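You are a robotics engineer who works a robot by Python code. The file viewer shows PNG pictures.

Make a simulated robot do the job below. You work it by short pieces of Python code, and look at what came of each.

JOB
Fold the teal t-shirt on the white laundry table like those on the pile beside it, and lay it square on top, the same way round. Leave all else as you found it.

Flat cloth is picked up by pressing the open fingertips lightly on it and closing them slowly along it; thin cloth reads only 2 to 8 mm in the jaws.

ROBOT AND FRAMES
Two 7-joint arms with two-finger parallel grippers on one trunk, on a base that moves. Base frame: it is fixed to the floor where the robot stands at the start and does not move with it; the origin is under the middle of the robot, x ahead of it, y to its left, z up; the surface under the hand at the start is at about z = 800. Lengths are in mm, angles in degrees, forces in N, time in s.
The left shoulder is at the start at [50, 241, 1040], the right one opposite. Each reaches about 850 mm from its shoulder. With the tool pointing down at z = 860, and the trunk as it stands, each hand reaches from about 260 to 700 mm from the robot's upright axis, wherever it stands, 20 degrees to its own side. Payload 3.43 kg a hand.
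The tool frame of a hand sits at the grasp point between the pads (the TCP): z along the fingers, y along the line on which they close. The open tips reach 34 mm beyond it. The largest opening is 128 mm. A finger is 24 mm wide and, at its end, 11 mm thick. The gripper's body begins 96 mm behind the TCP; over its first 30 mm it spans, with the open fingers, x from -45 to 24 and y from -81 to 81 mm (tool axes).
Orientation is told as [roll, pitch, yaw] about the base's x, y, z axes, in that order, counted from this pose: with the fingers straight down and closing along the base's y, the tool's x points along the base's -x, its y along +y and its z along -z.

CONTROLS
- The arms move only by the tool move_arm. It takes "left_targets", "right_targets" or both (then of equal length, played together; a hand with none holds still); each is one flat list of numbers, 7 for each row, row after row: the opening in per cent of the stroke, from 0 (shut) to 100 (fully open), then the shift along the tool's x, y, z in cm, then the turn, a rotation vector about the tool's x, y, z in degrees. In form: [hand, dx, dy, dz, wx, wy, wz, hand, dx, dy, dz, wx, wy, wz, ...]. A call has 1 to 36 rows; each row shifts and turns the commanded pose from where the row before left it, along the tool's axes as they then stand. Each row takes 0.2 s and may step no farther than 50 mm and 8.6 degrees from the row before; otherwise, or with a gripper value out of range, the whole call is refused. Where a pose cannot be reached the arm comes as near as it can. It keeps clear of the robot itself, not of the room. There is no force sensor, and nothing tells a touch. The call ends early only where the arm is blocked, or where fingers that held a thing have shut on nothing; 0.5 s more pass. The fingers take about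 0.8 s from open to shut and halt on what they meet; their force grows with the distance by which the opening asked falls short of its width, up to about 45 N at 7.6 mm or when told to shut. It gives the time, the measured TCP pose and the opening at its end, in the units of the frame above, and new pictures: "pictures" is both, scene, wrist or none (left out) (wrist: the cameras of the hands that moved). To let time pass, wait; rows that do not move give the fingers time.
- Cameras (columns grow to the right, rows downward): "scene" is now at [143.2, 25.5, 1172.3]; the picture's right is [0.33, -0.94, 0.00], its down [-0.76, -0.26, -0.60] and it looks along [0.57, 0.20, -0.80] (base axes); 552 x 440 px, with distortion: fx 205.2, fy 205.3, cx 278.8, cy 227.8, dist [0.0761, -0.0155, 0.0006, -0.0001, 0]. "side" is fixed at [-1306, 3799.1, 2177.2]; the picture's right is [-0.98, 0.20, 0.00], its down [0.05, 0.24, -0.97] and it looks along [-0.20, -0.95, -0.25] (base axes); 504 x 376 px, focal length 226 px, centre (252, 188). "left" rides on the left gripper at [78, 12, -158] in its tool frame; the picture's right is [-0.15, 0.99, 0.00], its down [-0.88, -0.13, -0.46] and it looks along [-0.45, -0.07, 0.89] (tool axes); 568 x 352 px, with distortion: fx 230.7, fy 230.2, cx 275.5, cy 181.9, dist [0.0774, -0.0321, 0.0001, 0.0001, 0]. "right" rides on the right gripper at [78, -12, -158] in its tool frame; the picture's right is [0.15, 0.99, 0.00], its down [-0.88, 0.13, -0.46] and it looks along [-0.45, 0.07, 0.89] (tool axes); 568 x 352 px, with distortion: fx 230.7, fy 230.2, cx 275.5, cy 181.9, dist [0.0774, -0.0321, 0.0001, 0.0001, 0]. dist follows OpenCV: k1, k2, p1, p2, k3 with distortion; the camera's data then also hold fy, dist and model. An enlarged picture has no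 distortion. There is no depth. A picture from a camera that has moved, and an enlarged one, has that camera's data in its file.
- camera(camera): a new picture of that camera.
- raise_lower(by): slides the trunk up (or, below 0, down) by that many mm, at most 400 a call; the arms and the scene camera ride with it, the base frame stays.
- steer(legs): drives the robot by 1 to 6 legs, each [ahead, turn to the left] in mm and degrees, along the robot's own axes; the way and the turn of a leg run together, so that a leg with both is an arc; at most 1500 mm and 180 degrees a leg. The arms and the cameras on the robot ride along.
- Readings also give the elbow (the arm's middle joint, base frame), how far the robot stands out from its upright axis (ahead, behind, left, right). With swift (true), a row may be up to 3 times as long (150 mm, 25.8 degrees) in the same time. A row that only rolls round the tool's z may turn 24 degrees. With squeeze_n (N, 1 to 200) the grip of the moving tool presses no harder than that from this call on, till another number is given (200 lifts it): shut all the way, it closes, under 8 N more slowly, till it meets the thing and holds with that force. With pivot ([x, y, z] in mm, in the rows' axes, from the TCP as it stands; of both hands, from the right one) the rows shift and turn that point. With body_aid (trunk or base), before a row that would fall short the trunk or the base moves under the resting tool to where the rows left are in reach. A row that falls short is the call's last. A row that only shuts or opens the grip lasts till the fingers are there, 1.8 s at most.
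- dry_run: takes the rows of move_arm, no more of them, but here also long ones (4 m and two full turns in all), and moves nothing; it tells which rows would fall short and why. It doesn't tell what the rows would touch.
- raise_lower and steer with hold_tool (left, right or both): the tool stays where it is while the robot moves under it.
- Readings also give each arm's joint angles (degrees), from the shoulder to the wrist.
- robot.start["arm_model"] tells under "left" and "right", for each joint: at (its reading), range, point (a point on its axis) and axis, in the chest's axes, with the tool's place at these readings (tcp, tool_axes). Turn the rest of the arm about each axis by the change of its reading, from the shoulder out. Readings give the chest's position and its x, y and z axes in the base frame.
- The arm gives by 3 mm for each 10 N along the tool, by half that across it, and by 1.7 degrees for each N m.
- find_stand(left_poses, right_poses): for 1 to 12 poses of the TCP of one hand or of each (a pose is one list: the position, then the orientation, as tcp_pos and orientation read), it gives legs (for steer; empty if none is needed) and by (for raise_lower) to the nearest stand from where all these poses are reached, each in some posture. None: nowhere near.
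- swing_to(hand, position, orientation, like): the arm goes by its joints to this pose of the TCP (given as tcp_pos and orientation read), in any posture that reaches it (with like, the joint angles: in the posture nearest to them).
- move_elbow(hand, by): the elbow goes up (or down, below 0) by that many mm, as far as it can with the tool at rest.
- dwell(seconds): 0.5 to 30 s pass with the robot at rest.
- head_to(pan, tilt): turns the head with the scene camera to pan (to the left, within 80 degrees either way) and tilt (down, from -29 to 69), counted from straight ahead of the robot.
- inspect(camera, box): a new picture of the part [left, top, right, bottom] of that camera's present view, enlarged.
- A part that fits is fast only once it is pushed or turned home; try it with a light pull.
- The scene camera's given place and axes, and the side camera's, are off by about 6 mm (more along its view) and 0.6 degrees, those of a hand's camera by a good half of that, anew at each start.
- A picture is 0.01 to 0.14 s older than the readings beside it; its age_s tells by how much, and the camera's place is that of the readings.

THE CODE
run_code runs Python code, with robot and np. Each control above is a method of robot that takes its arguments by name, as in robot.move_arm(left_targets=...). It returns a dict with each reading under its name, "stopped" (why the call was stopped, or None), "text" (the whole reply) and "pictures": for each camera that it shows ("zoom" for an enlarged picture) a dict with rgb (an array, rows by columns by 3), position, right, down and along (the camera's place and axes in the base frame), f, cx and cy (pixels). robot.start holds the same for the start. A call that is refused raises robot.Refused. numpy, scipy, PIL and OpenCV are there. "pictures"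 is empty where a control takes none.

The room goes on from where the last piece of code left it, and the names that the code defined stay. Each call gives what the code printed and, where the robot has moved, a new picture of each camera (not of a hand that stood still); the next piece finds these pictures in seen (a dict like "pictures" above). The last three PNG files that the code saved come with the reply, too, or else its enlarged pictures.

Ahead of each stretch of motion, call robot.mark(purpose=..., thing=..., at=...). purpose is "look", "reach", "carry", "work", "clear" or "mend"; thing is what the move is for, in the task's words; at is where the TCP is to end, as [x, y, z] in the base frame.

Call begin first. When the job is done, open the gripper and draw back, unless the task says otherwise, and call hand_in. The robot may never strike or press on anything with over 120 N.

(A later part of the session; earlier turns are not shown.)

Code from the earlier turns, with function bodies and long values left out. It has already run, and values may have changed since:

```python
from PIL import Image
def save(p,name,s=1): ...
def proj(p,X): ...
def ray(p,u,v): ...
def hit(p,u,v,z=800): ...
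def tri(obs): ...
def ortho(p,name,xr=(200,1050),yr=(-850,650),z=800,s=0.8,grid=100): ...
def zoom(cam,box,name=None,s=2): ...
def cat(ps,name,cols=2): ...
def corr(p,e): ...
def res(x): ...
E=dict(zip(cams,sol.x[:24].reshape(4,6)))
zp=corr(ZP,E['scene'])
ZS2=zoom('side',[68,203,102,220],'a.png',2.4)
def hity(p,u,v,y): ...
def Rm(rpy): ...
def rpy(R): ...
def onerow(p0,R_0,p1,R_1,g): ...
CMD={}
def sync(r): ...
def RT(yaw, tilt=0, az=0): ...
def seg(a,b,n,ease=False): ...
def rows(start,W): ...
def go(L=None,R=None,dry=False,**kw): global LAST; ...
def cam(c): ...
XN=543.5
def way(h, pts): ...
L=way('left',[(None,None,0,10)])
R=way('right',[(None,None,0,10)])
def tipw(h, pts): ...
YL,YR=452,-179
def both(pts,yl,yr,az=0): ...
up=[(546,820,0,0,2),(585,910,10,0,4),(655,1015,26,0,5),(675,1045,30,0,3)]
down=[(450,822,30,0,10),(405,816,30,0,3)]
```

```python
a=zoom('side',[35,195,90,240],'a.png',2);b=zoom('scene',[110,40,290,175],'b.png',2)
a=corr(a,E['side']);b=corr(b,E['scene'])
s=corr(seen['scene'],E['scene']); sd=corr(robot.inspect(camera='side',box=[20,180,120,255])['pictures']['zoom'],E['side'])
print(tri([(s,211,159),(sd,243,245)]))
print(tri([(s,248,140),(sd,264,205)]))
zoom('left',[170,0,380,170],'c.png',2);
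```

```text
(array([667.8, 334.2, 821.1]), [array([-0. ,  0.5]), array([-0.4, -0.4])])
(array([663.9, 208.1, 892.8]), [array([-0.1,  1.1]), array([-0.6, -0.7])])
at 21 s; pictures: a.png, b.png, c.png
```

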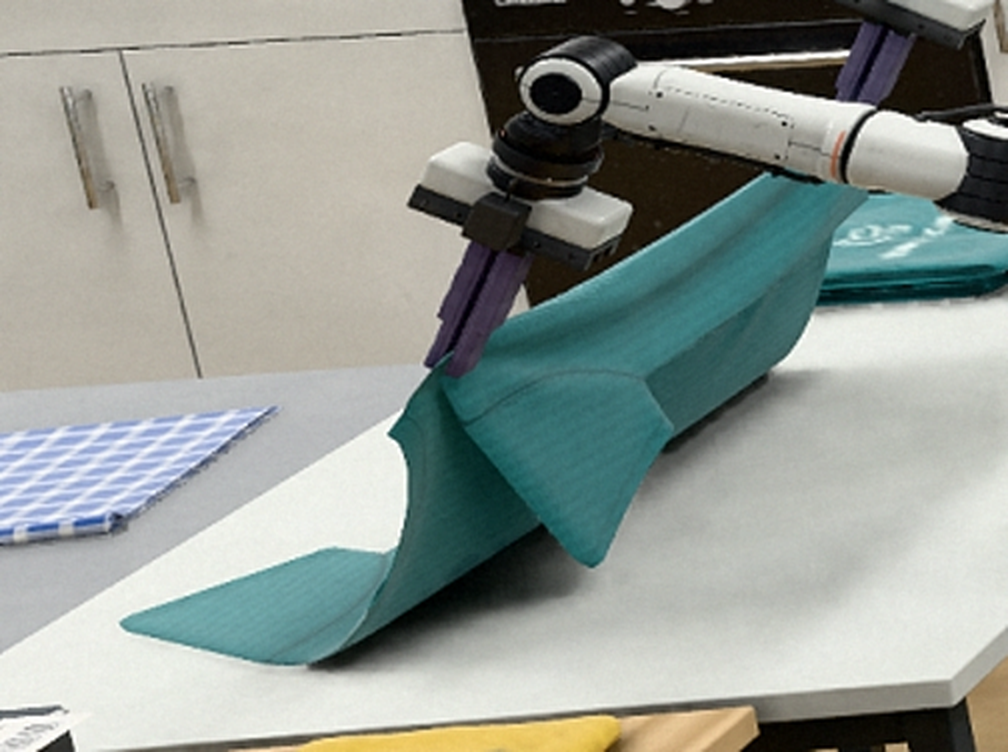

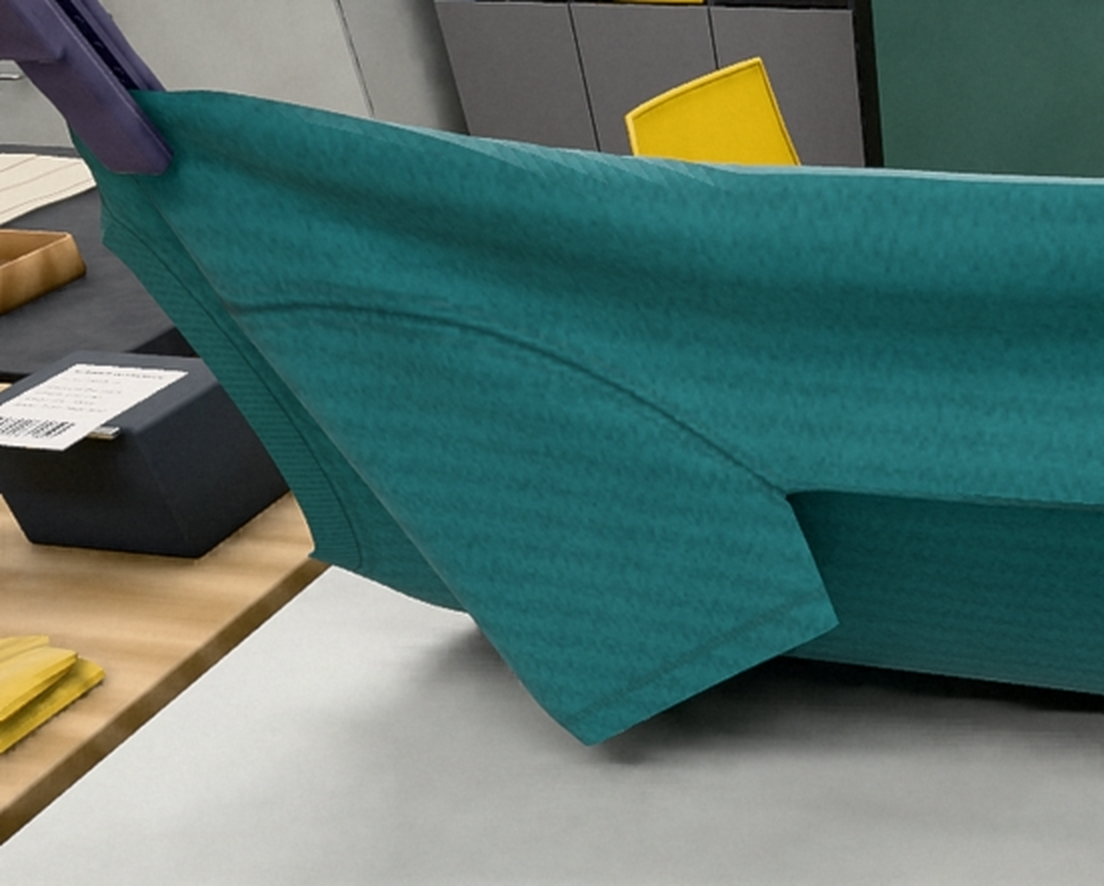

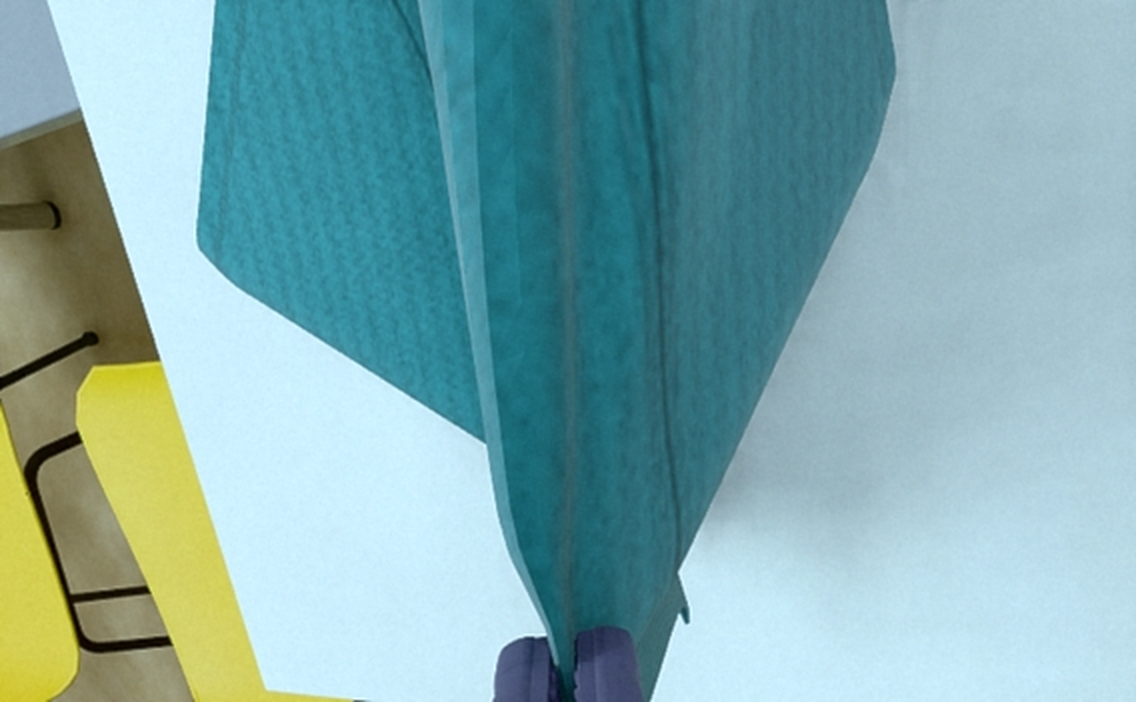

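```python
down1=[(650,1024,30,0,2),(605,1000,30,0,2),(530,908,30,0,5),(480,880,30,0,3)]
robot.mark(purpose='work',thing='fold the near side of the teal t-shirt under',at=[383,YL,845])
go(*both(down1,YL,YR))
zoom('side',[25,195,105,250],'a.png',2);zoom('scene',[60,80,500,330],'b.png',2);
```

```text
t 23.7 stopped None base [2.7, 1.2, 0.3] chest [0.2, -0.0, 1039.8]
left [463.1, 451.1, 909.5] [-30.1, 0.1, 90.0] open 4.0 err [ 0.1 -0.9  0.1] q [131.8, 90.0, -117.8, 113.2, -96.4, 75.3, -66.0]
right [462.5, -178.8, 909.8] [30.2, 0.2, -90.1] open 5.0 err [-0.5  0.2  0.4] q [117.7, 49.0, -105.1, 126.8, -101.7, 77.4, -10.5]
at 24 s; pictures: scene, right, left, side, a.png, b.png
```

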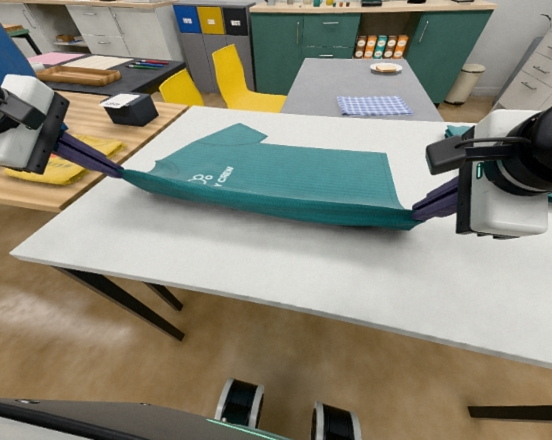

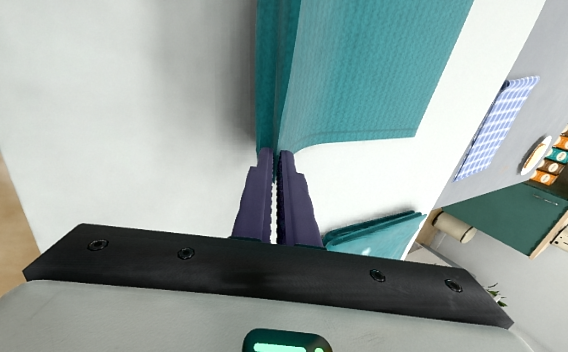

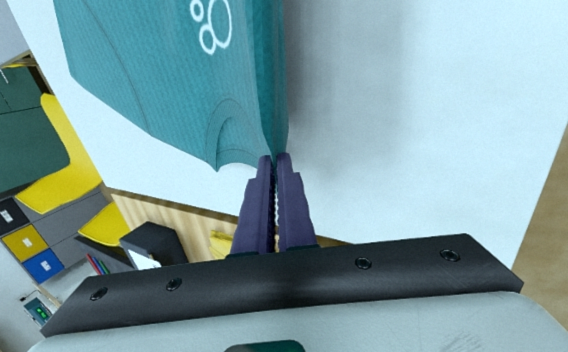

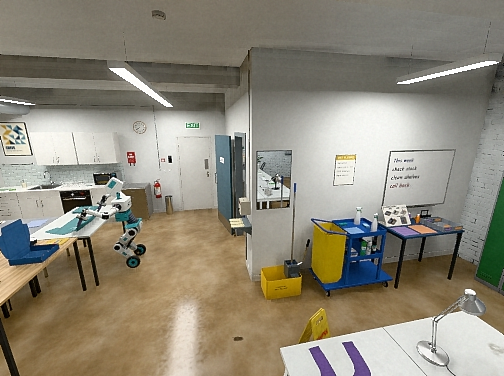

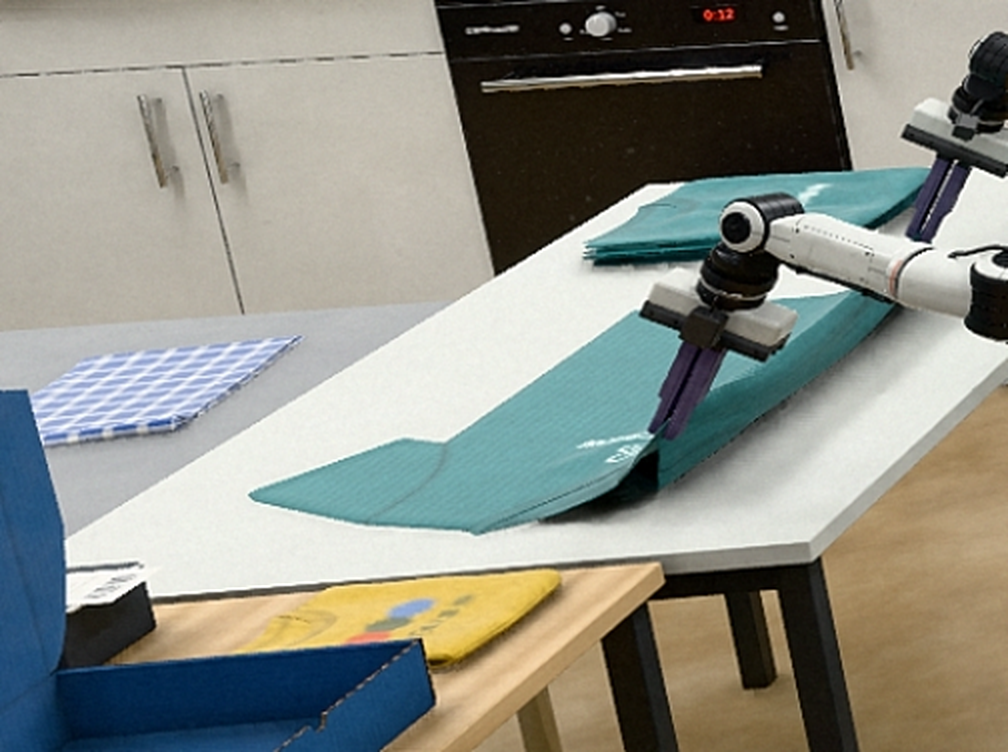

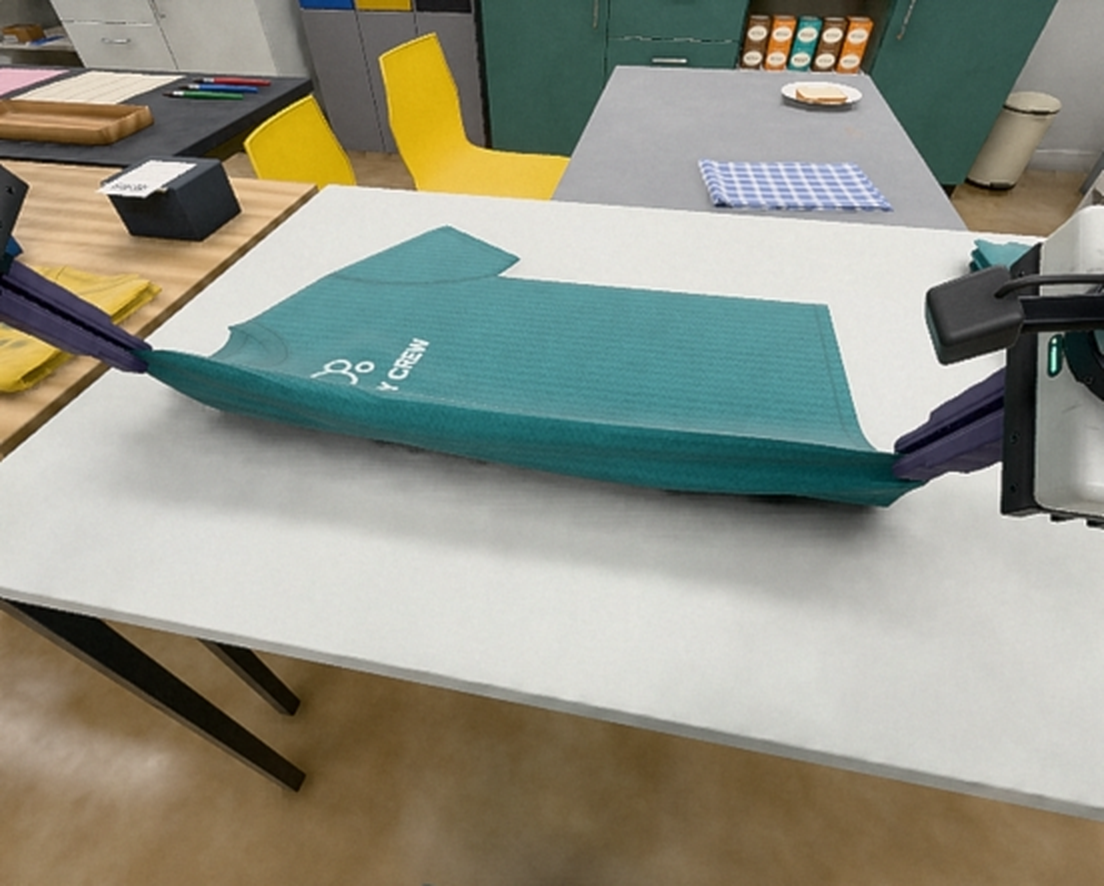

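```python
down2=[(450,858,30,0,2),(418,828,30,0,3),(400,815,30,0,2)]
go(*both(down2,YL,YR))
zoom('side',[25,195,105,250],'a.png',2);zoom('scene',[30,80,530,330],'b.png',2);
ortho(corr(seen['scene'],E['scene']),'c.png',xr=(250,1120),yr=(-750,650),z=805,s=0.85) if False else ortho(cam('scene'),'c.png',xr=(250,1120),yr=(-750,650),z=805,s=0.85);
```

```text
t 26.2 stopped None base [2.7, 1.2, 0.3] chest [0.1, 0.0, 1040.5]
left [382.7, 451.6, 845.1] [-30.1, 0.0, 90.0] open 4.0 err [-0.3 -0.4  0.7] q [131.4, 110.7, -120.4, 128.6, -105.8, 77.2, -69.2]
right [386.2, -178.6, 847.2] [29.8, 0.1, -90.0] open 5.0 err [3.2 0.4 2.8] q [111.9, 51.7, -109.4, 143.8, -113.8, 79.2, 5.2]
at 26 s; pictures: scene, right, left, side, a.png, b.png, c.png
```

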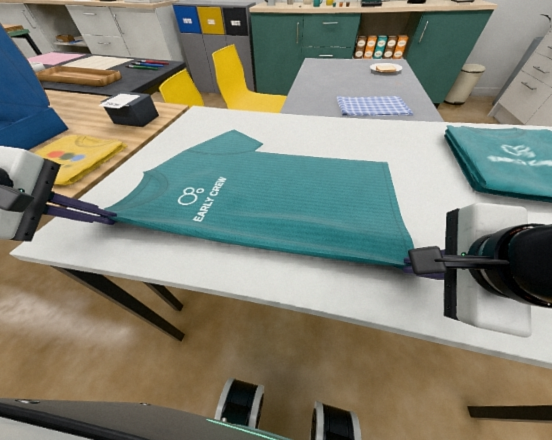

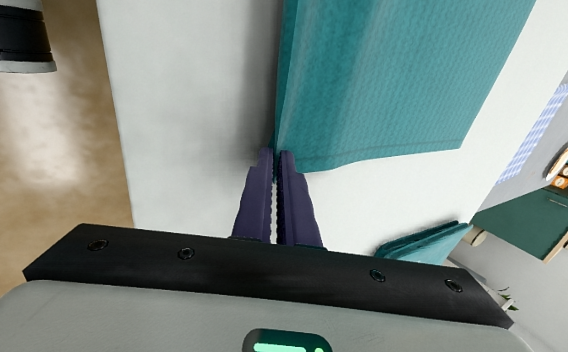

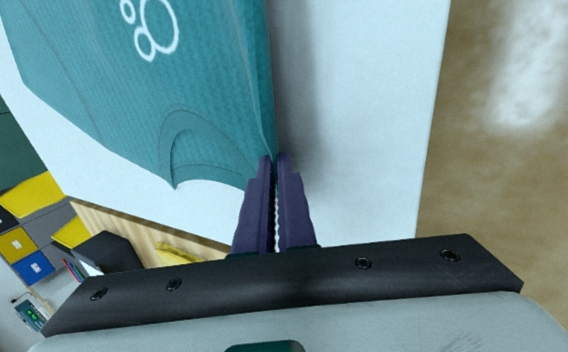

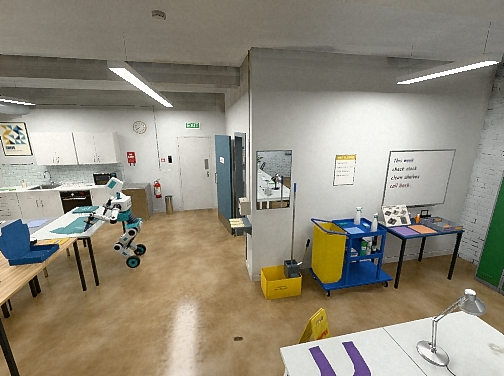

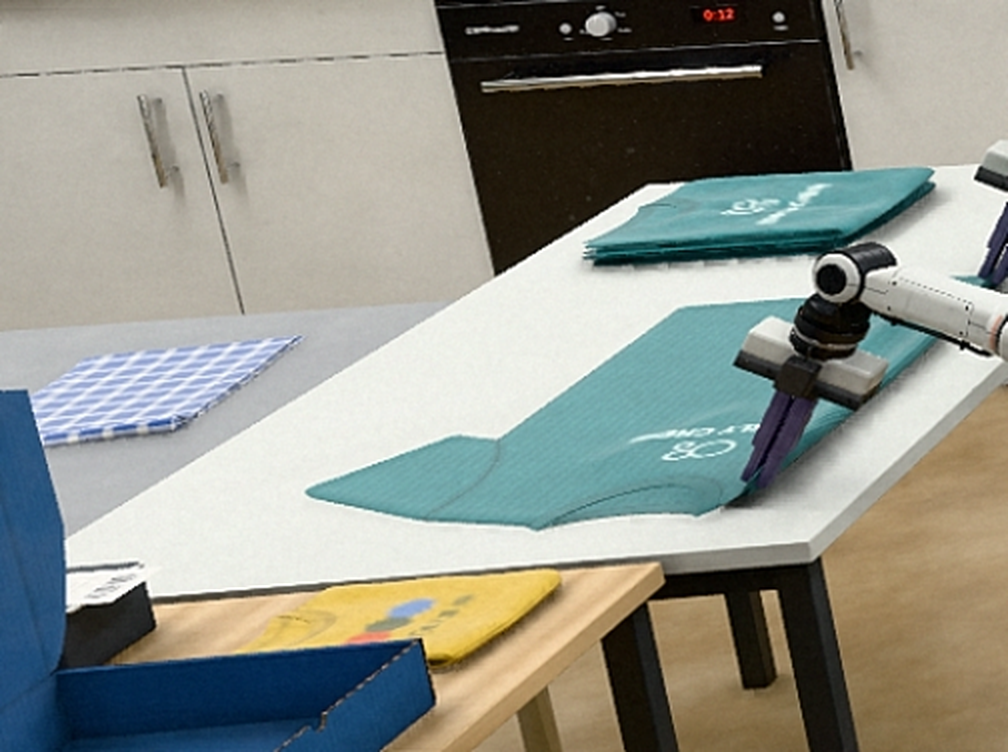

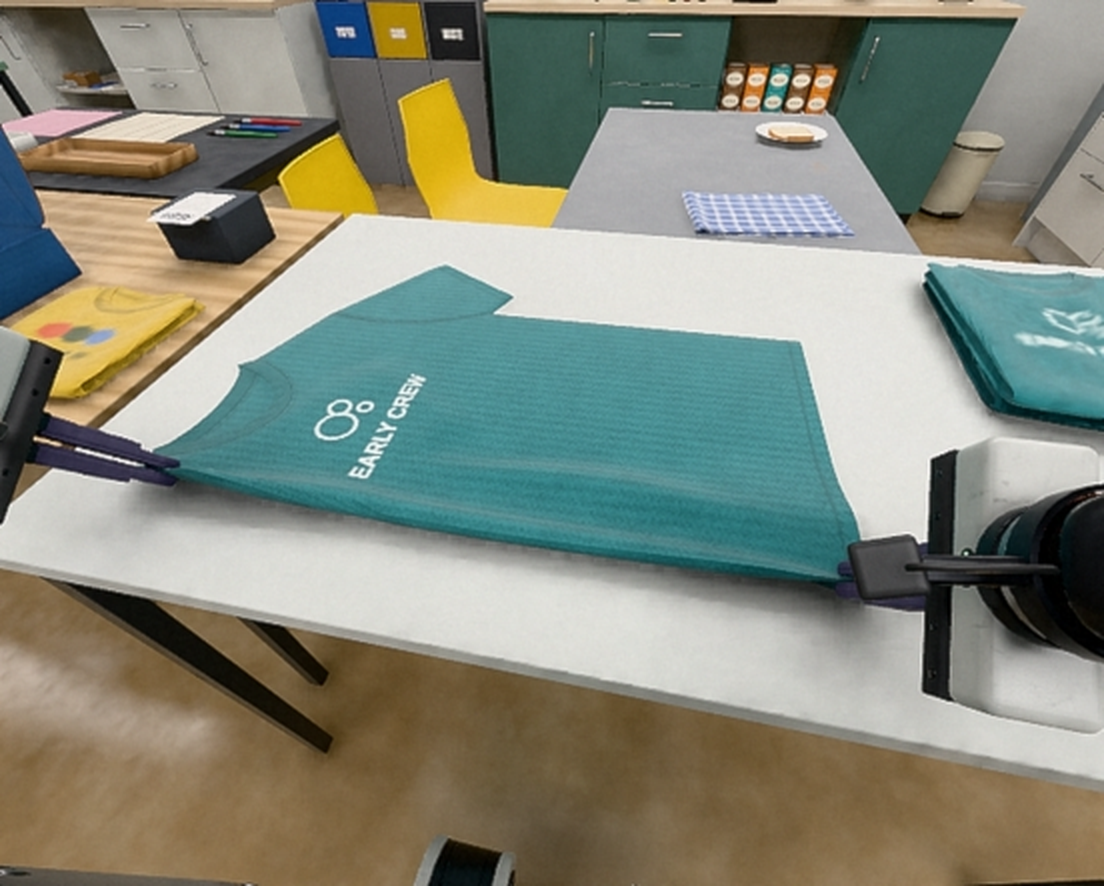

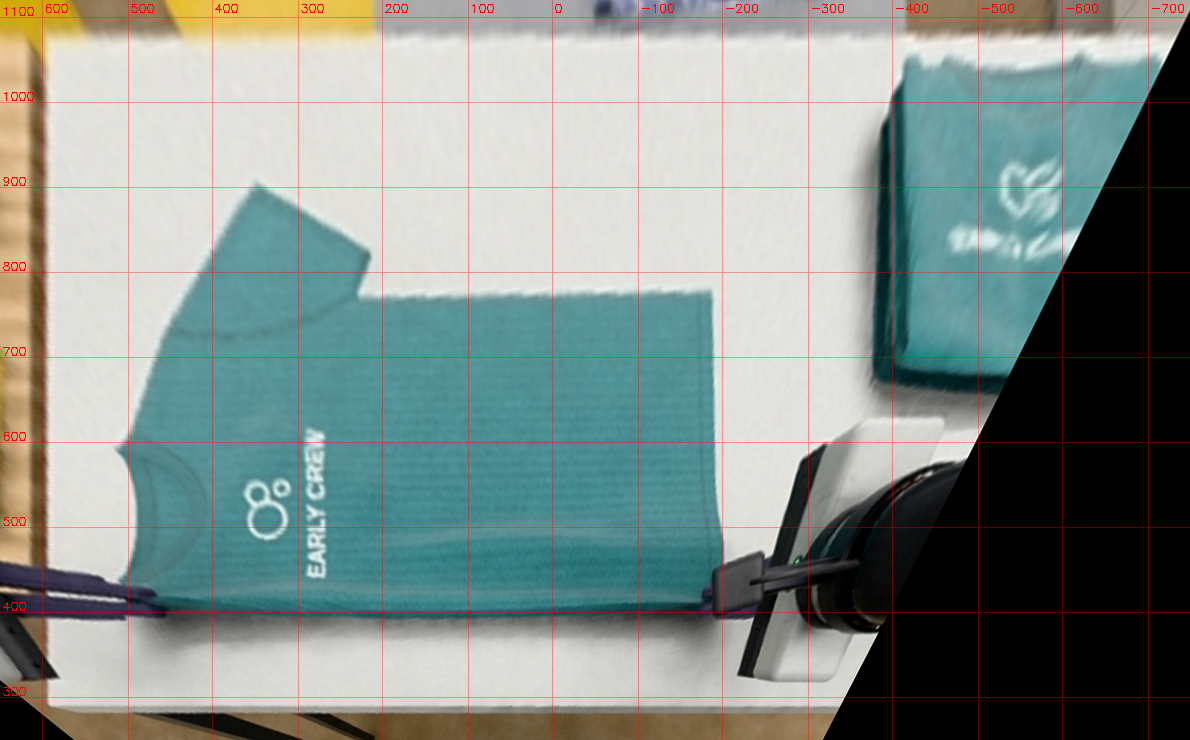

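```python
robot.mark(purpose='clear',thing='teal t-shirt, near fold',at=[440,500,900])
L=tipw('left',[([400,YL,816],None,20,1),([400,YL+18,817],None,20,1),([401,YL+45,820],RT(90,28),20,2),([420,YL+50,850],RT(90,18),36,2),([450,YL+30,870],RT(90,8),50,2)])
R=tipw('right',[([400,YR,816],None,20,1),([400,YR-18,817],None,20,1),([401,YR-45,820],RT(-90,28),20,2),([420,YR-50,850],RT(-90,18),36,2),([450,YR-30,870],RT(-90,8),50,2)])
d=go(L,R,dry=True)
if 'every row' in d['text']:
    go(L,R)
    zoom('side',[35,200,105,245],'a.png',2);zoom('scene',[60,100,480,300],'b.png',2);
    ortho(cam('scene'),'c.png',xr=(250,1000),yr=(-350,650),z=806,s=1.2,grid=50);
```

```text
left_targets 8 max step 23.1 5.0
right_targets 8 max step 23.1 5.0
right hand would fall short: row 2 (row 2: joint 4 at its end (1 is at the shoulder); short by 9.0 mm and 0.0 degrees; another posture of the arm reaches the last pose; with body_aid the robot looks for a place from which the rows are in reach)
at 26 s; pictures: scene, side
```

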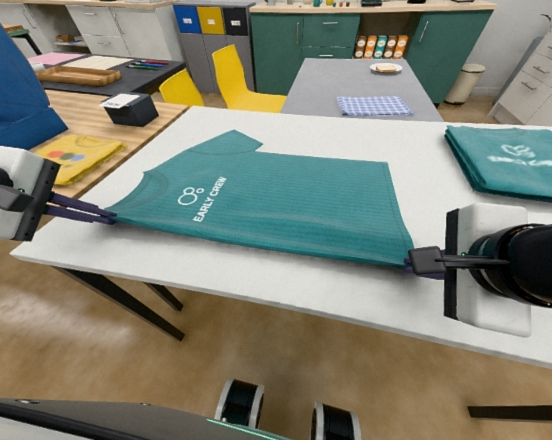

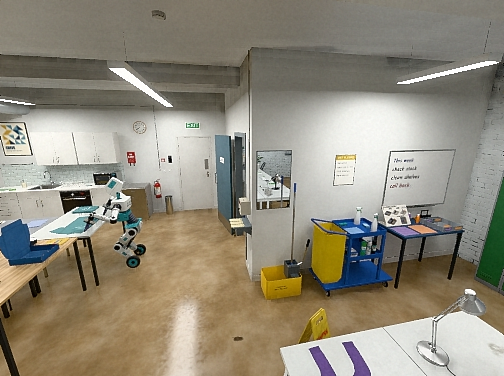

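```python
L=tipw('left',[([400,YL,815],None,20,1),([399,YL+18,815],RT(90,26),20,1),([399,YL+45,818],RT(90,21),20,2),([420,YL+50,850],RT(90,13),36,2),([450,YL+30,870],RT(90,5),50,2)])
R=tipw('right',[([400,YR,815],None,20,1),([400,YR-18,815],RT(-90,26),20,1),([400,YR-45,818],RT(-90,21),20,2),([420,YR-50,850],RT(-90,13),36,2),([450,YR-30,870],RT(-90,5),50,2)])
d=go(L,R,dry=True)
if 'every row' in d['text']:
    go(L,R)
    zoom('side',[35,200,105,245],'a.png',2);zoom('scene',[60,100,480,300],'b.png',2);
    ortho(cam('scene'),'c.png',xr=(250,1000),yr=(-350,650),z=806,s=1.2,grid=50);
```

```text
left_targets 8 max step 22.6 4.0
right_targets 8 max step 22.6 4.0
every row is in reach
t 28.6 stopped None base [2.7, 1.2, 0.3] chest [-0.2, 0.0, 1040.7]
left [446.1, 481.7, 904.1] [-4.8, 0.3, 89.8] open 49.7 err [-0.9 -0.3  0.2] q [130.0, 74.3, -121.4, 90.4, -80.7, 92.7, -76.4]
right [450.0, -208.4, 906.4] [4.7, -0.1, -90.1] open 50.0 err [3.  0.6 2.5] q [117.2, 46.3, -105.7, 106.9, -75.1, 86.6, -31.8]
at 29 s; pictures: scene, right, left, side, a.png, b.png, c.png
```

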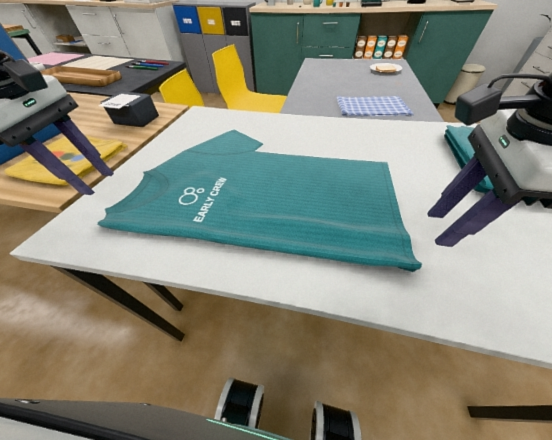

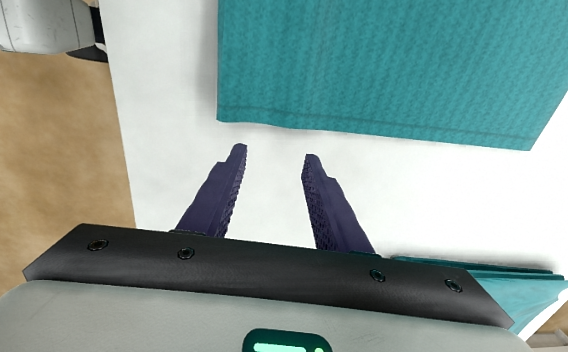

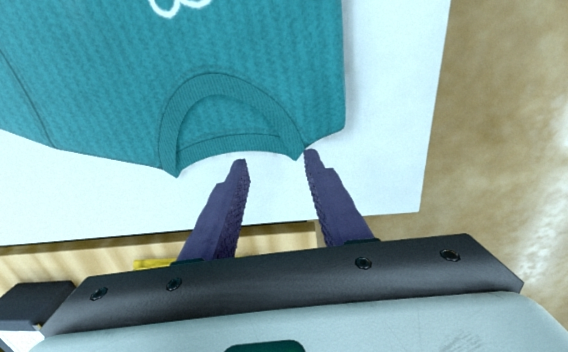

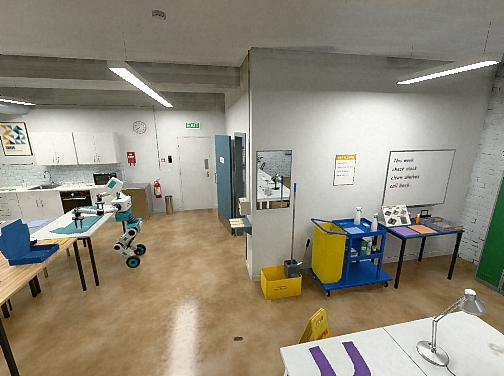

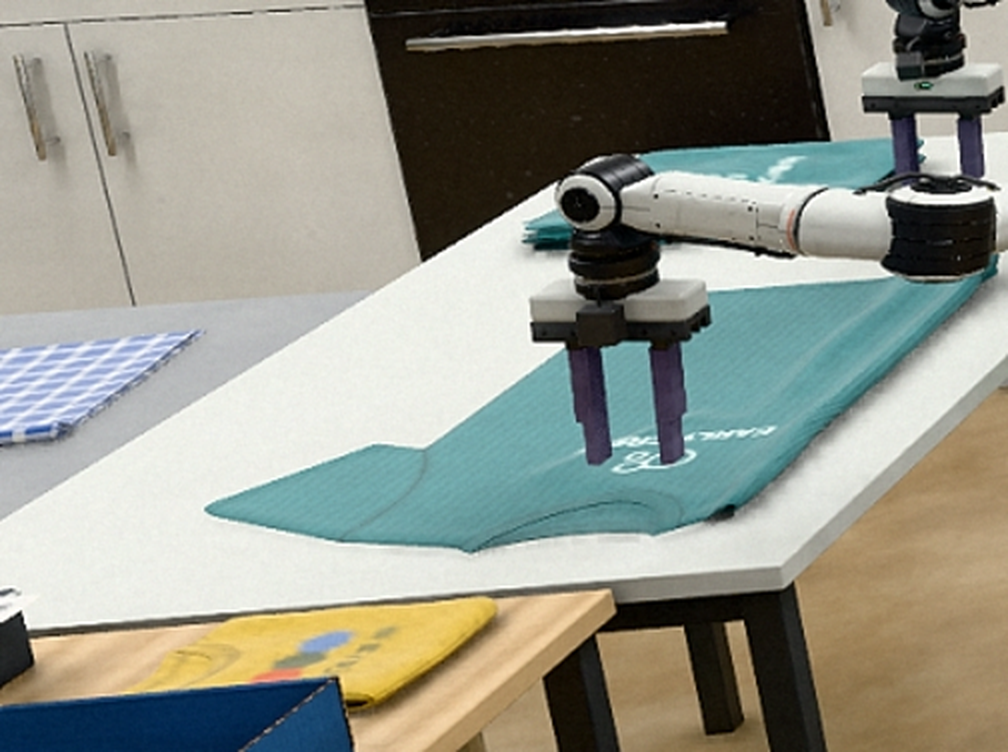

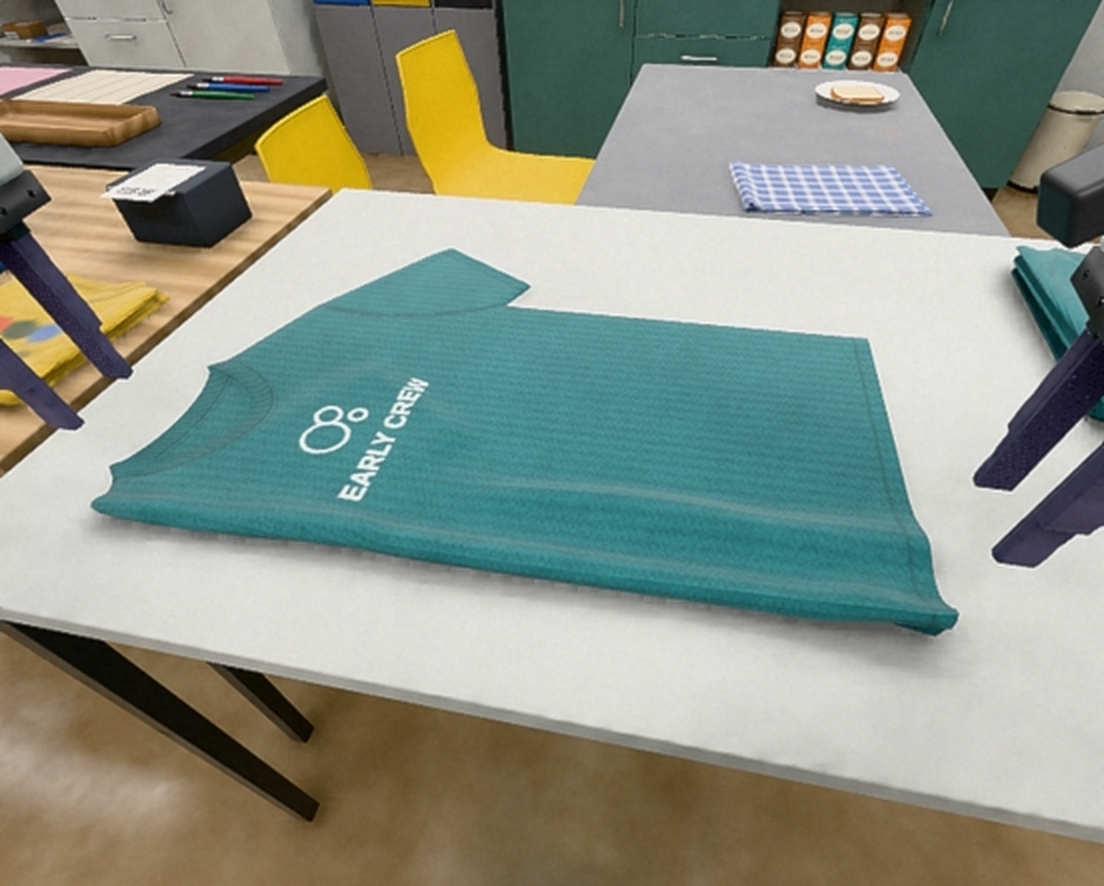

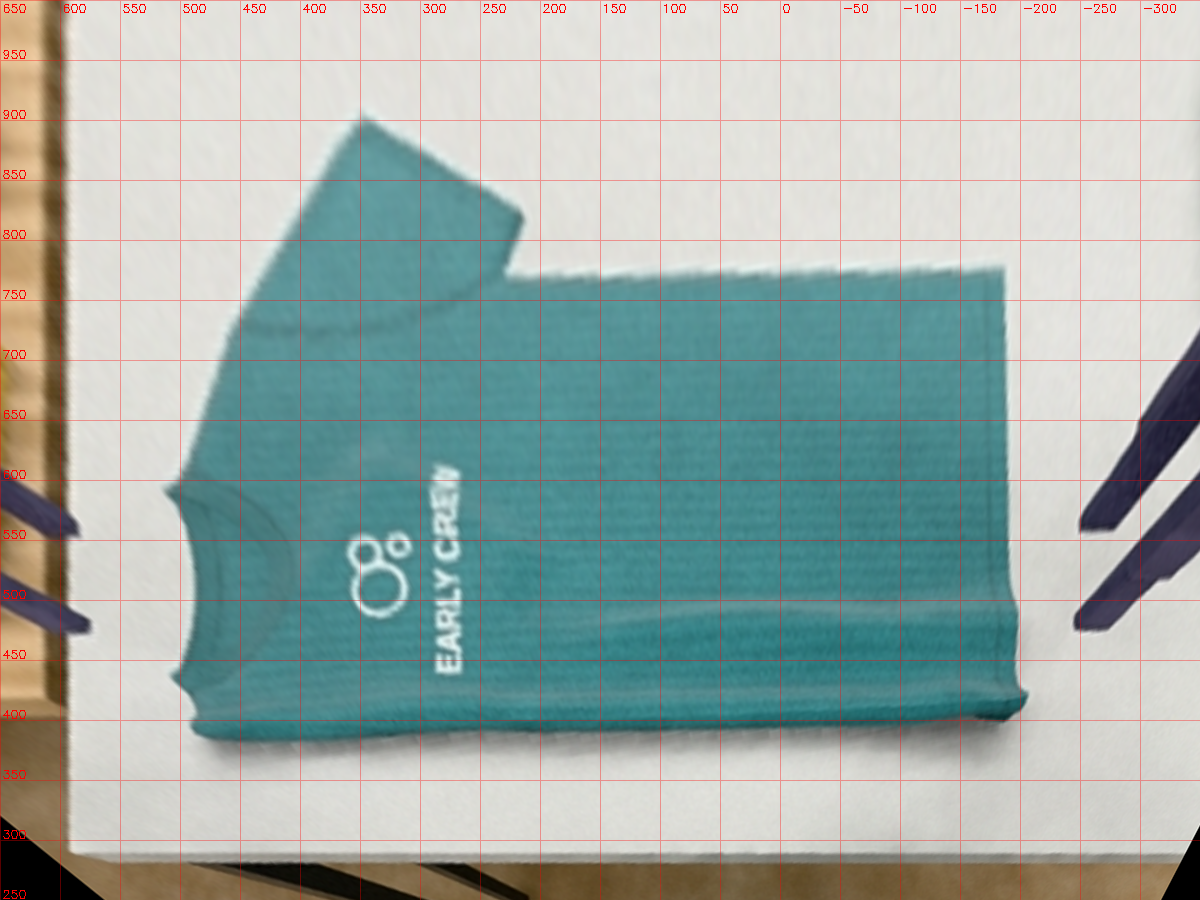

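```python
H2={k:cam(k) for k in('left','right','scene')}
a=ortho(H2['left'],None,xr=(340,800),yr=(280,580),z=808,s=2,grid=50)
b=ortho(H2['right'],None,xr=(340,800),yr=(-300,0),z=808,s=2,grid=50)
Image.fromarray(np.hstack([a,b])).save('b.png')
cat([zoom('right',[200,60,360,160]),zoom('scene',[370,215,440,280]),zoom('side',[65,222,95,240]),zoom('scene',[85,190,155,245])],'a.png')
ZPS=zoom('side',[68,200,104,222],'c.png',2.2)
```

```text
at 29 s; pictures: b.png, a.png, c.png
```

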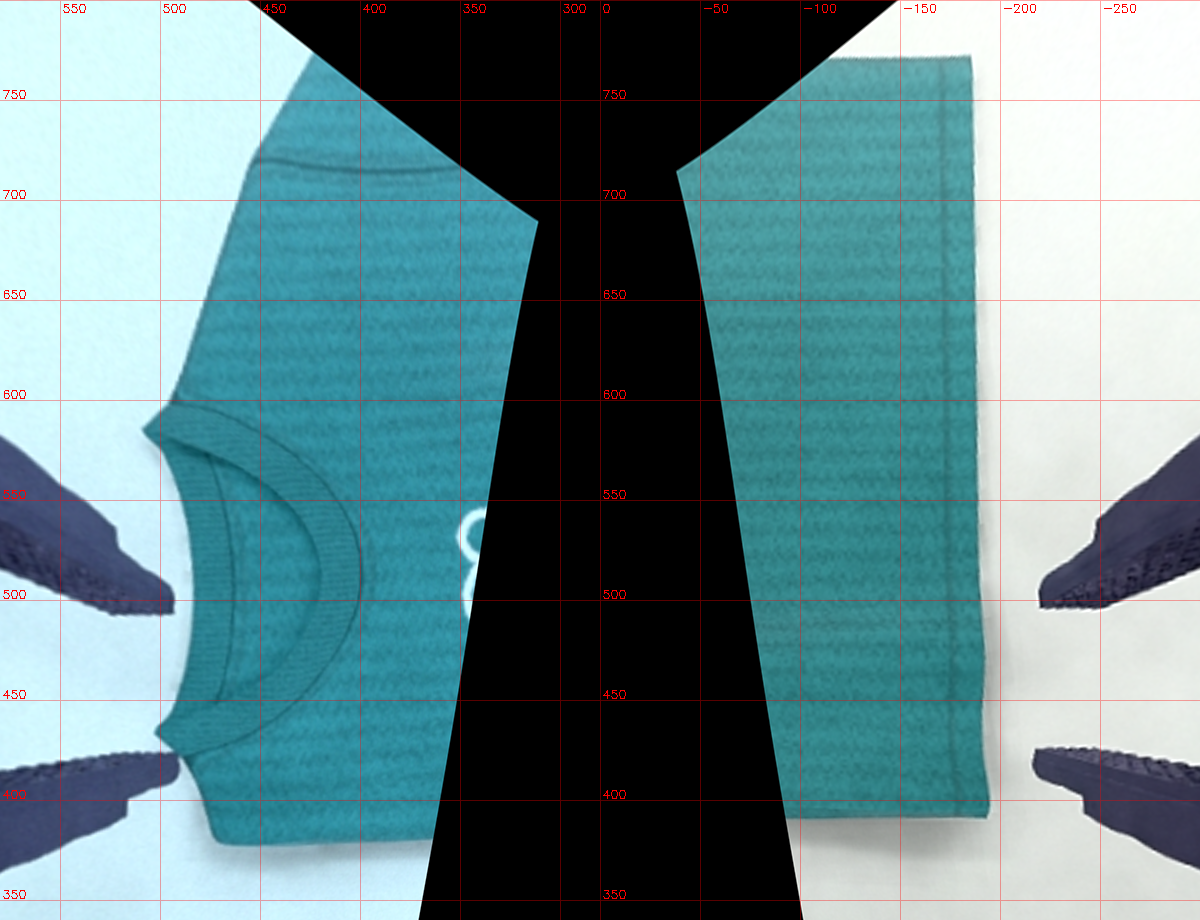

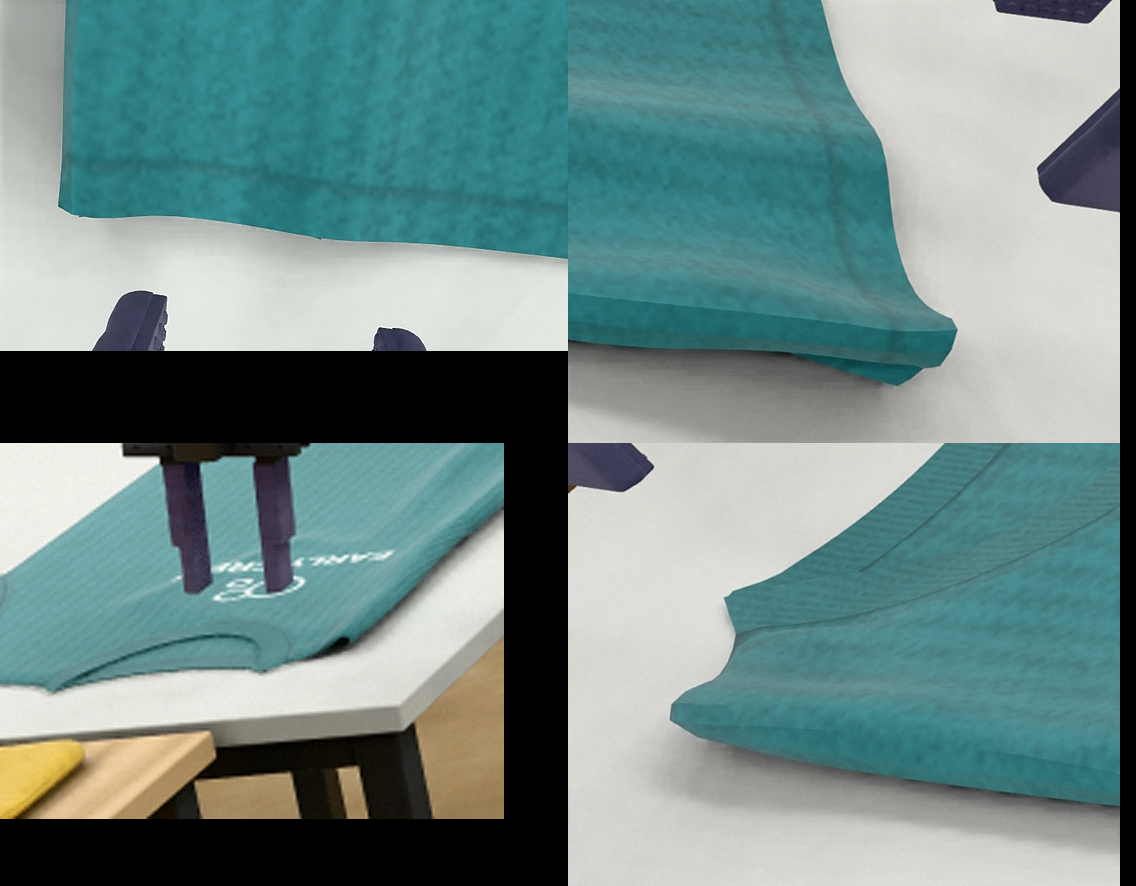

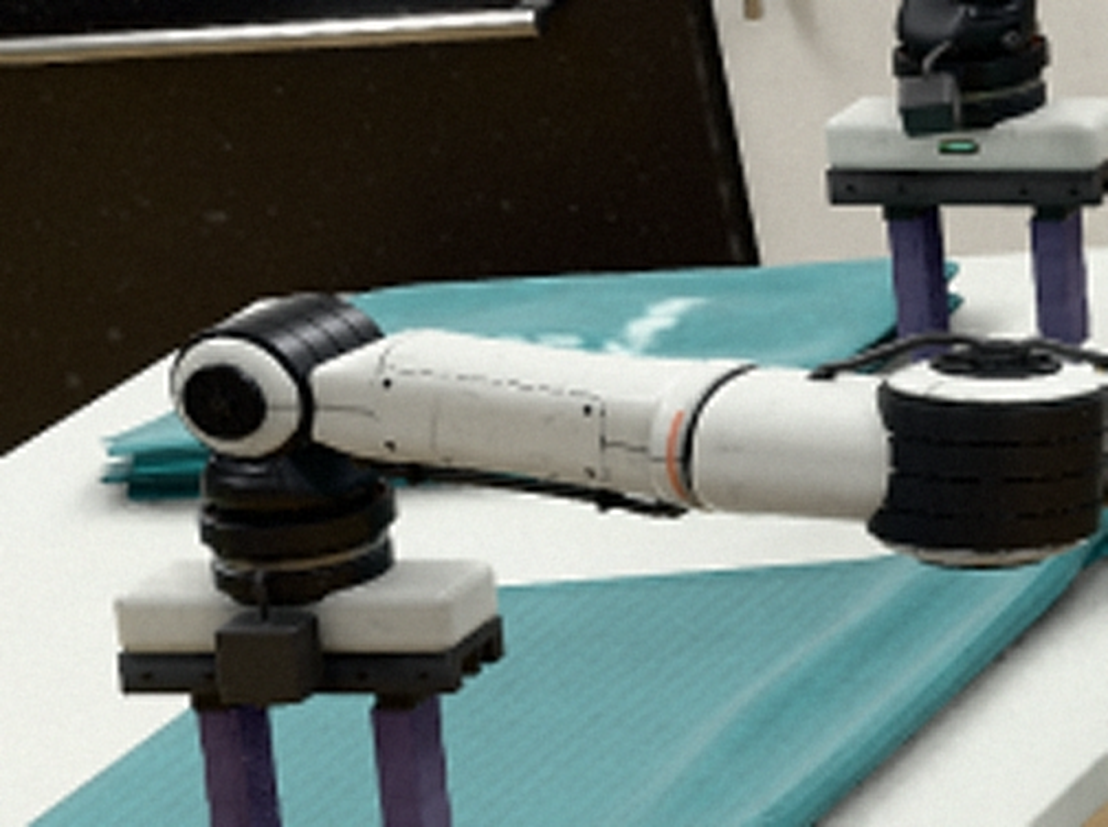

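```python
zs2=corr(ZS2,E['side']); zps=corr(ZPS,E['side'])
print('NLtop',tri([(zp,437/2,640/2),(zs2,852/2.4,440/2.4)]))
print('NRtop',tri([(zp,1015/2,438/2),(zps,958/2.2,268/2.2)]))
print('nkR',tri([(zp,395/2,232/2),(zs2,275/2.4,366/2.4)]))
print('NLbot',tri([(zp,410/2,695/2),(zs2,825/2.4,495/2.4)]))
robot.mark(purpose='reach',thing='teal t-shirt, far fold line at shoulder and hem',at=[656,455,862])
r=robot.raise_lower(by=110); print(r['stopped'],r['chest position'])
r=robot.steer(legs=[[165,0]]); print(r['text']); sync(r)
zoom('side',[60,165,170,280],'a.png',2);
ortho(cam('scene'),'c.png',xr=(250,1120),yr=(-750,650),z=806,s=0.85);
```

```text
NLtop (array([ 660.8, -381.9,  829.9]), [array([0.1, 0.2]), array([-0.1, -0.1])])
NRtop (array([ 656.8, -653.5,  828.2]), [array([0.2, 0.7]), array([-0.3, -0.3])])
nkR (array([1007.9, -589.1,  822.2]), [array([-0. , -0.1]), array([0. , 0.1])])
NLbot (array([ 675.1, -378.6,  803.4]), [array([-0.2, -0.5]), array([0.2, 0.2])])
None [0.2, 0.0, 1151.0]
time: 32.3
left_tcp_pos: [609.3, 482.6, 1013.8]
left_orientation: [-5.1, 0.3, 89.9]
left_opening: 49.7
left_joint angles: [129.8, 74.5, -121.1, 90.6, -80.9, 92.4, -76.4]
left_elbow: [295.0, 536.0, 1207.0]
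right_tcp_pos: [613.8, -207.6, 1015.7]
right_orientation: [5.0, -0.1, -90.0]
right_opening: 50.0
right_joint angles: [117.0, 46.5, -105.5, 107.3, -75.5, 86.5, -31.6]
right_elbow: [419.0, -452.0, 1250.0]
trunk travel left (down, up): [-322.0, 79.0]
robot x, y, heading: [163.6, -3.1, -0.0]
stands out: [510.0, 280.0, 590.0, 520.0]
chest position: [163.4, 0.1, 1151.1]
chest axes: [[1.0, 0.0017, 0.0002], [-0.0017, 1.0, 0.0], [-0.0002, 0.0, 1.0]]
head pan, tilt: [11.9, 50.0]
at 32 s; pictures: scene, right, left, side, a.png, c.png
```

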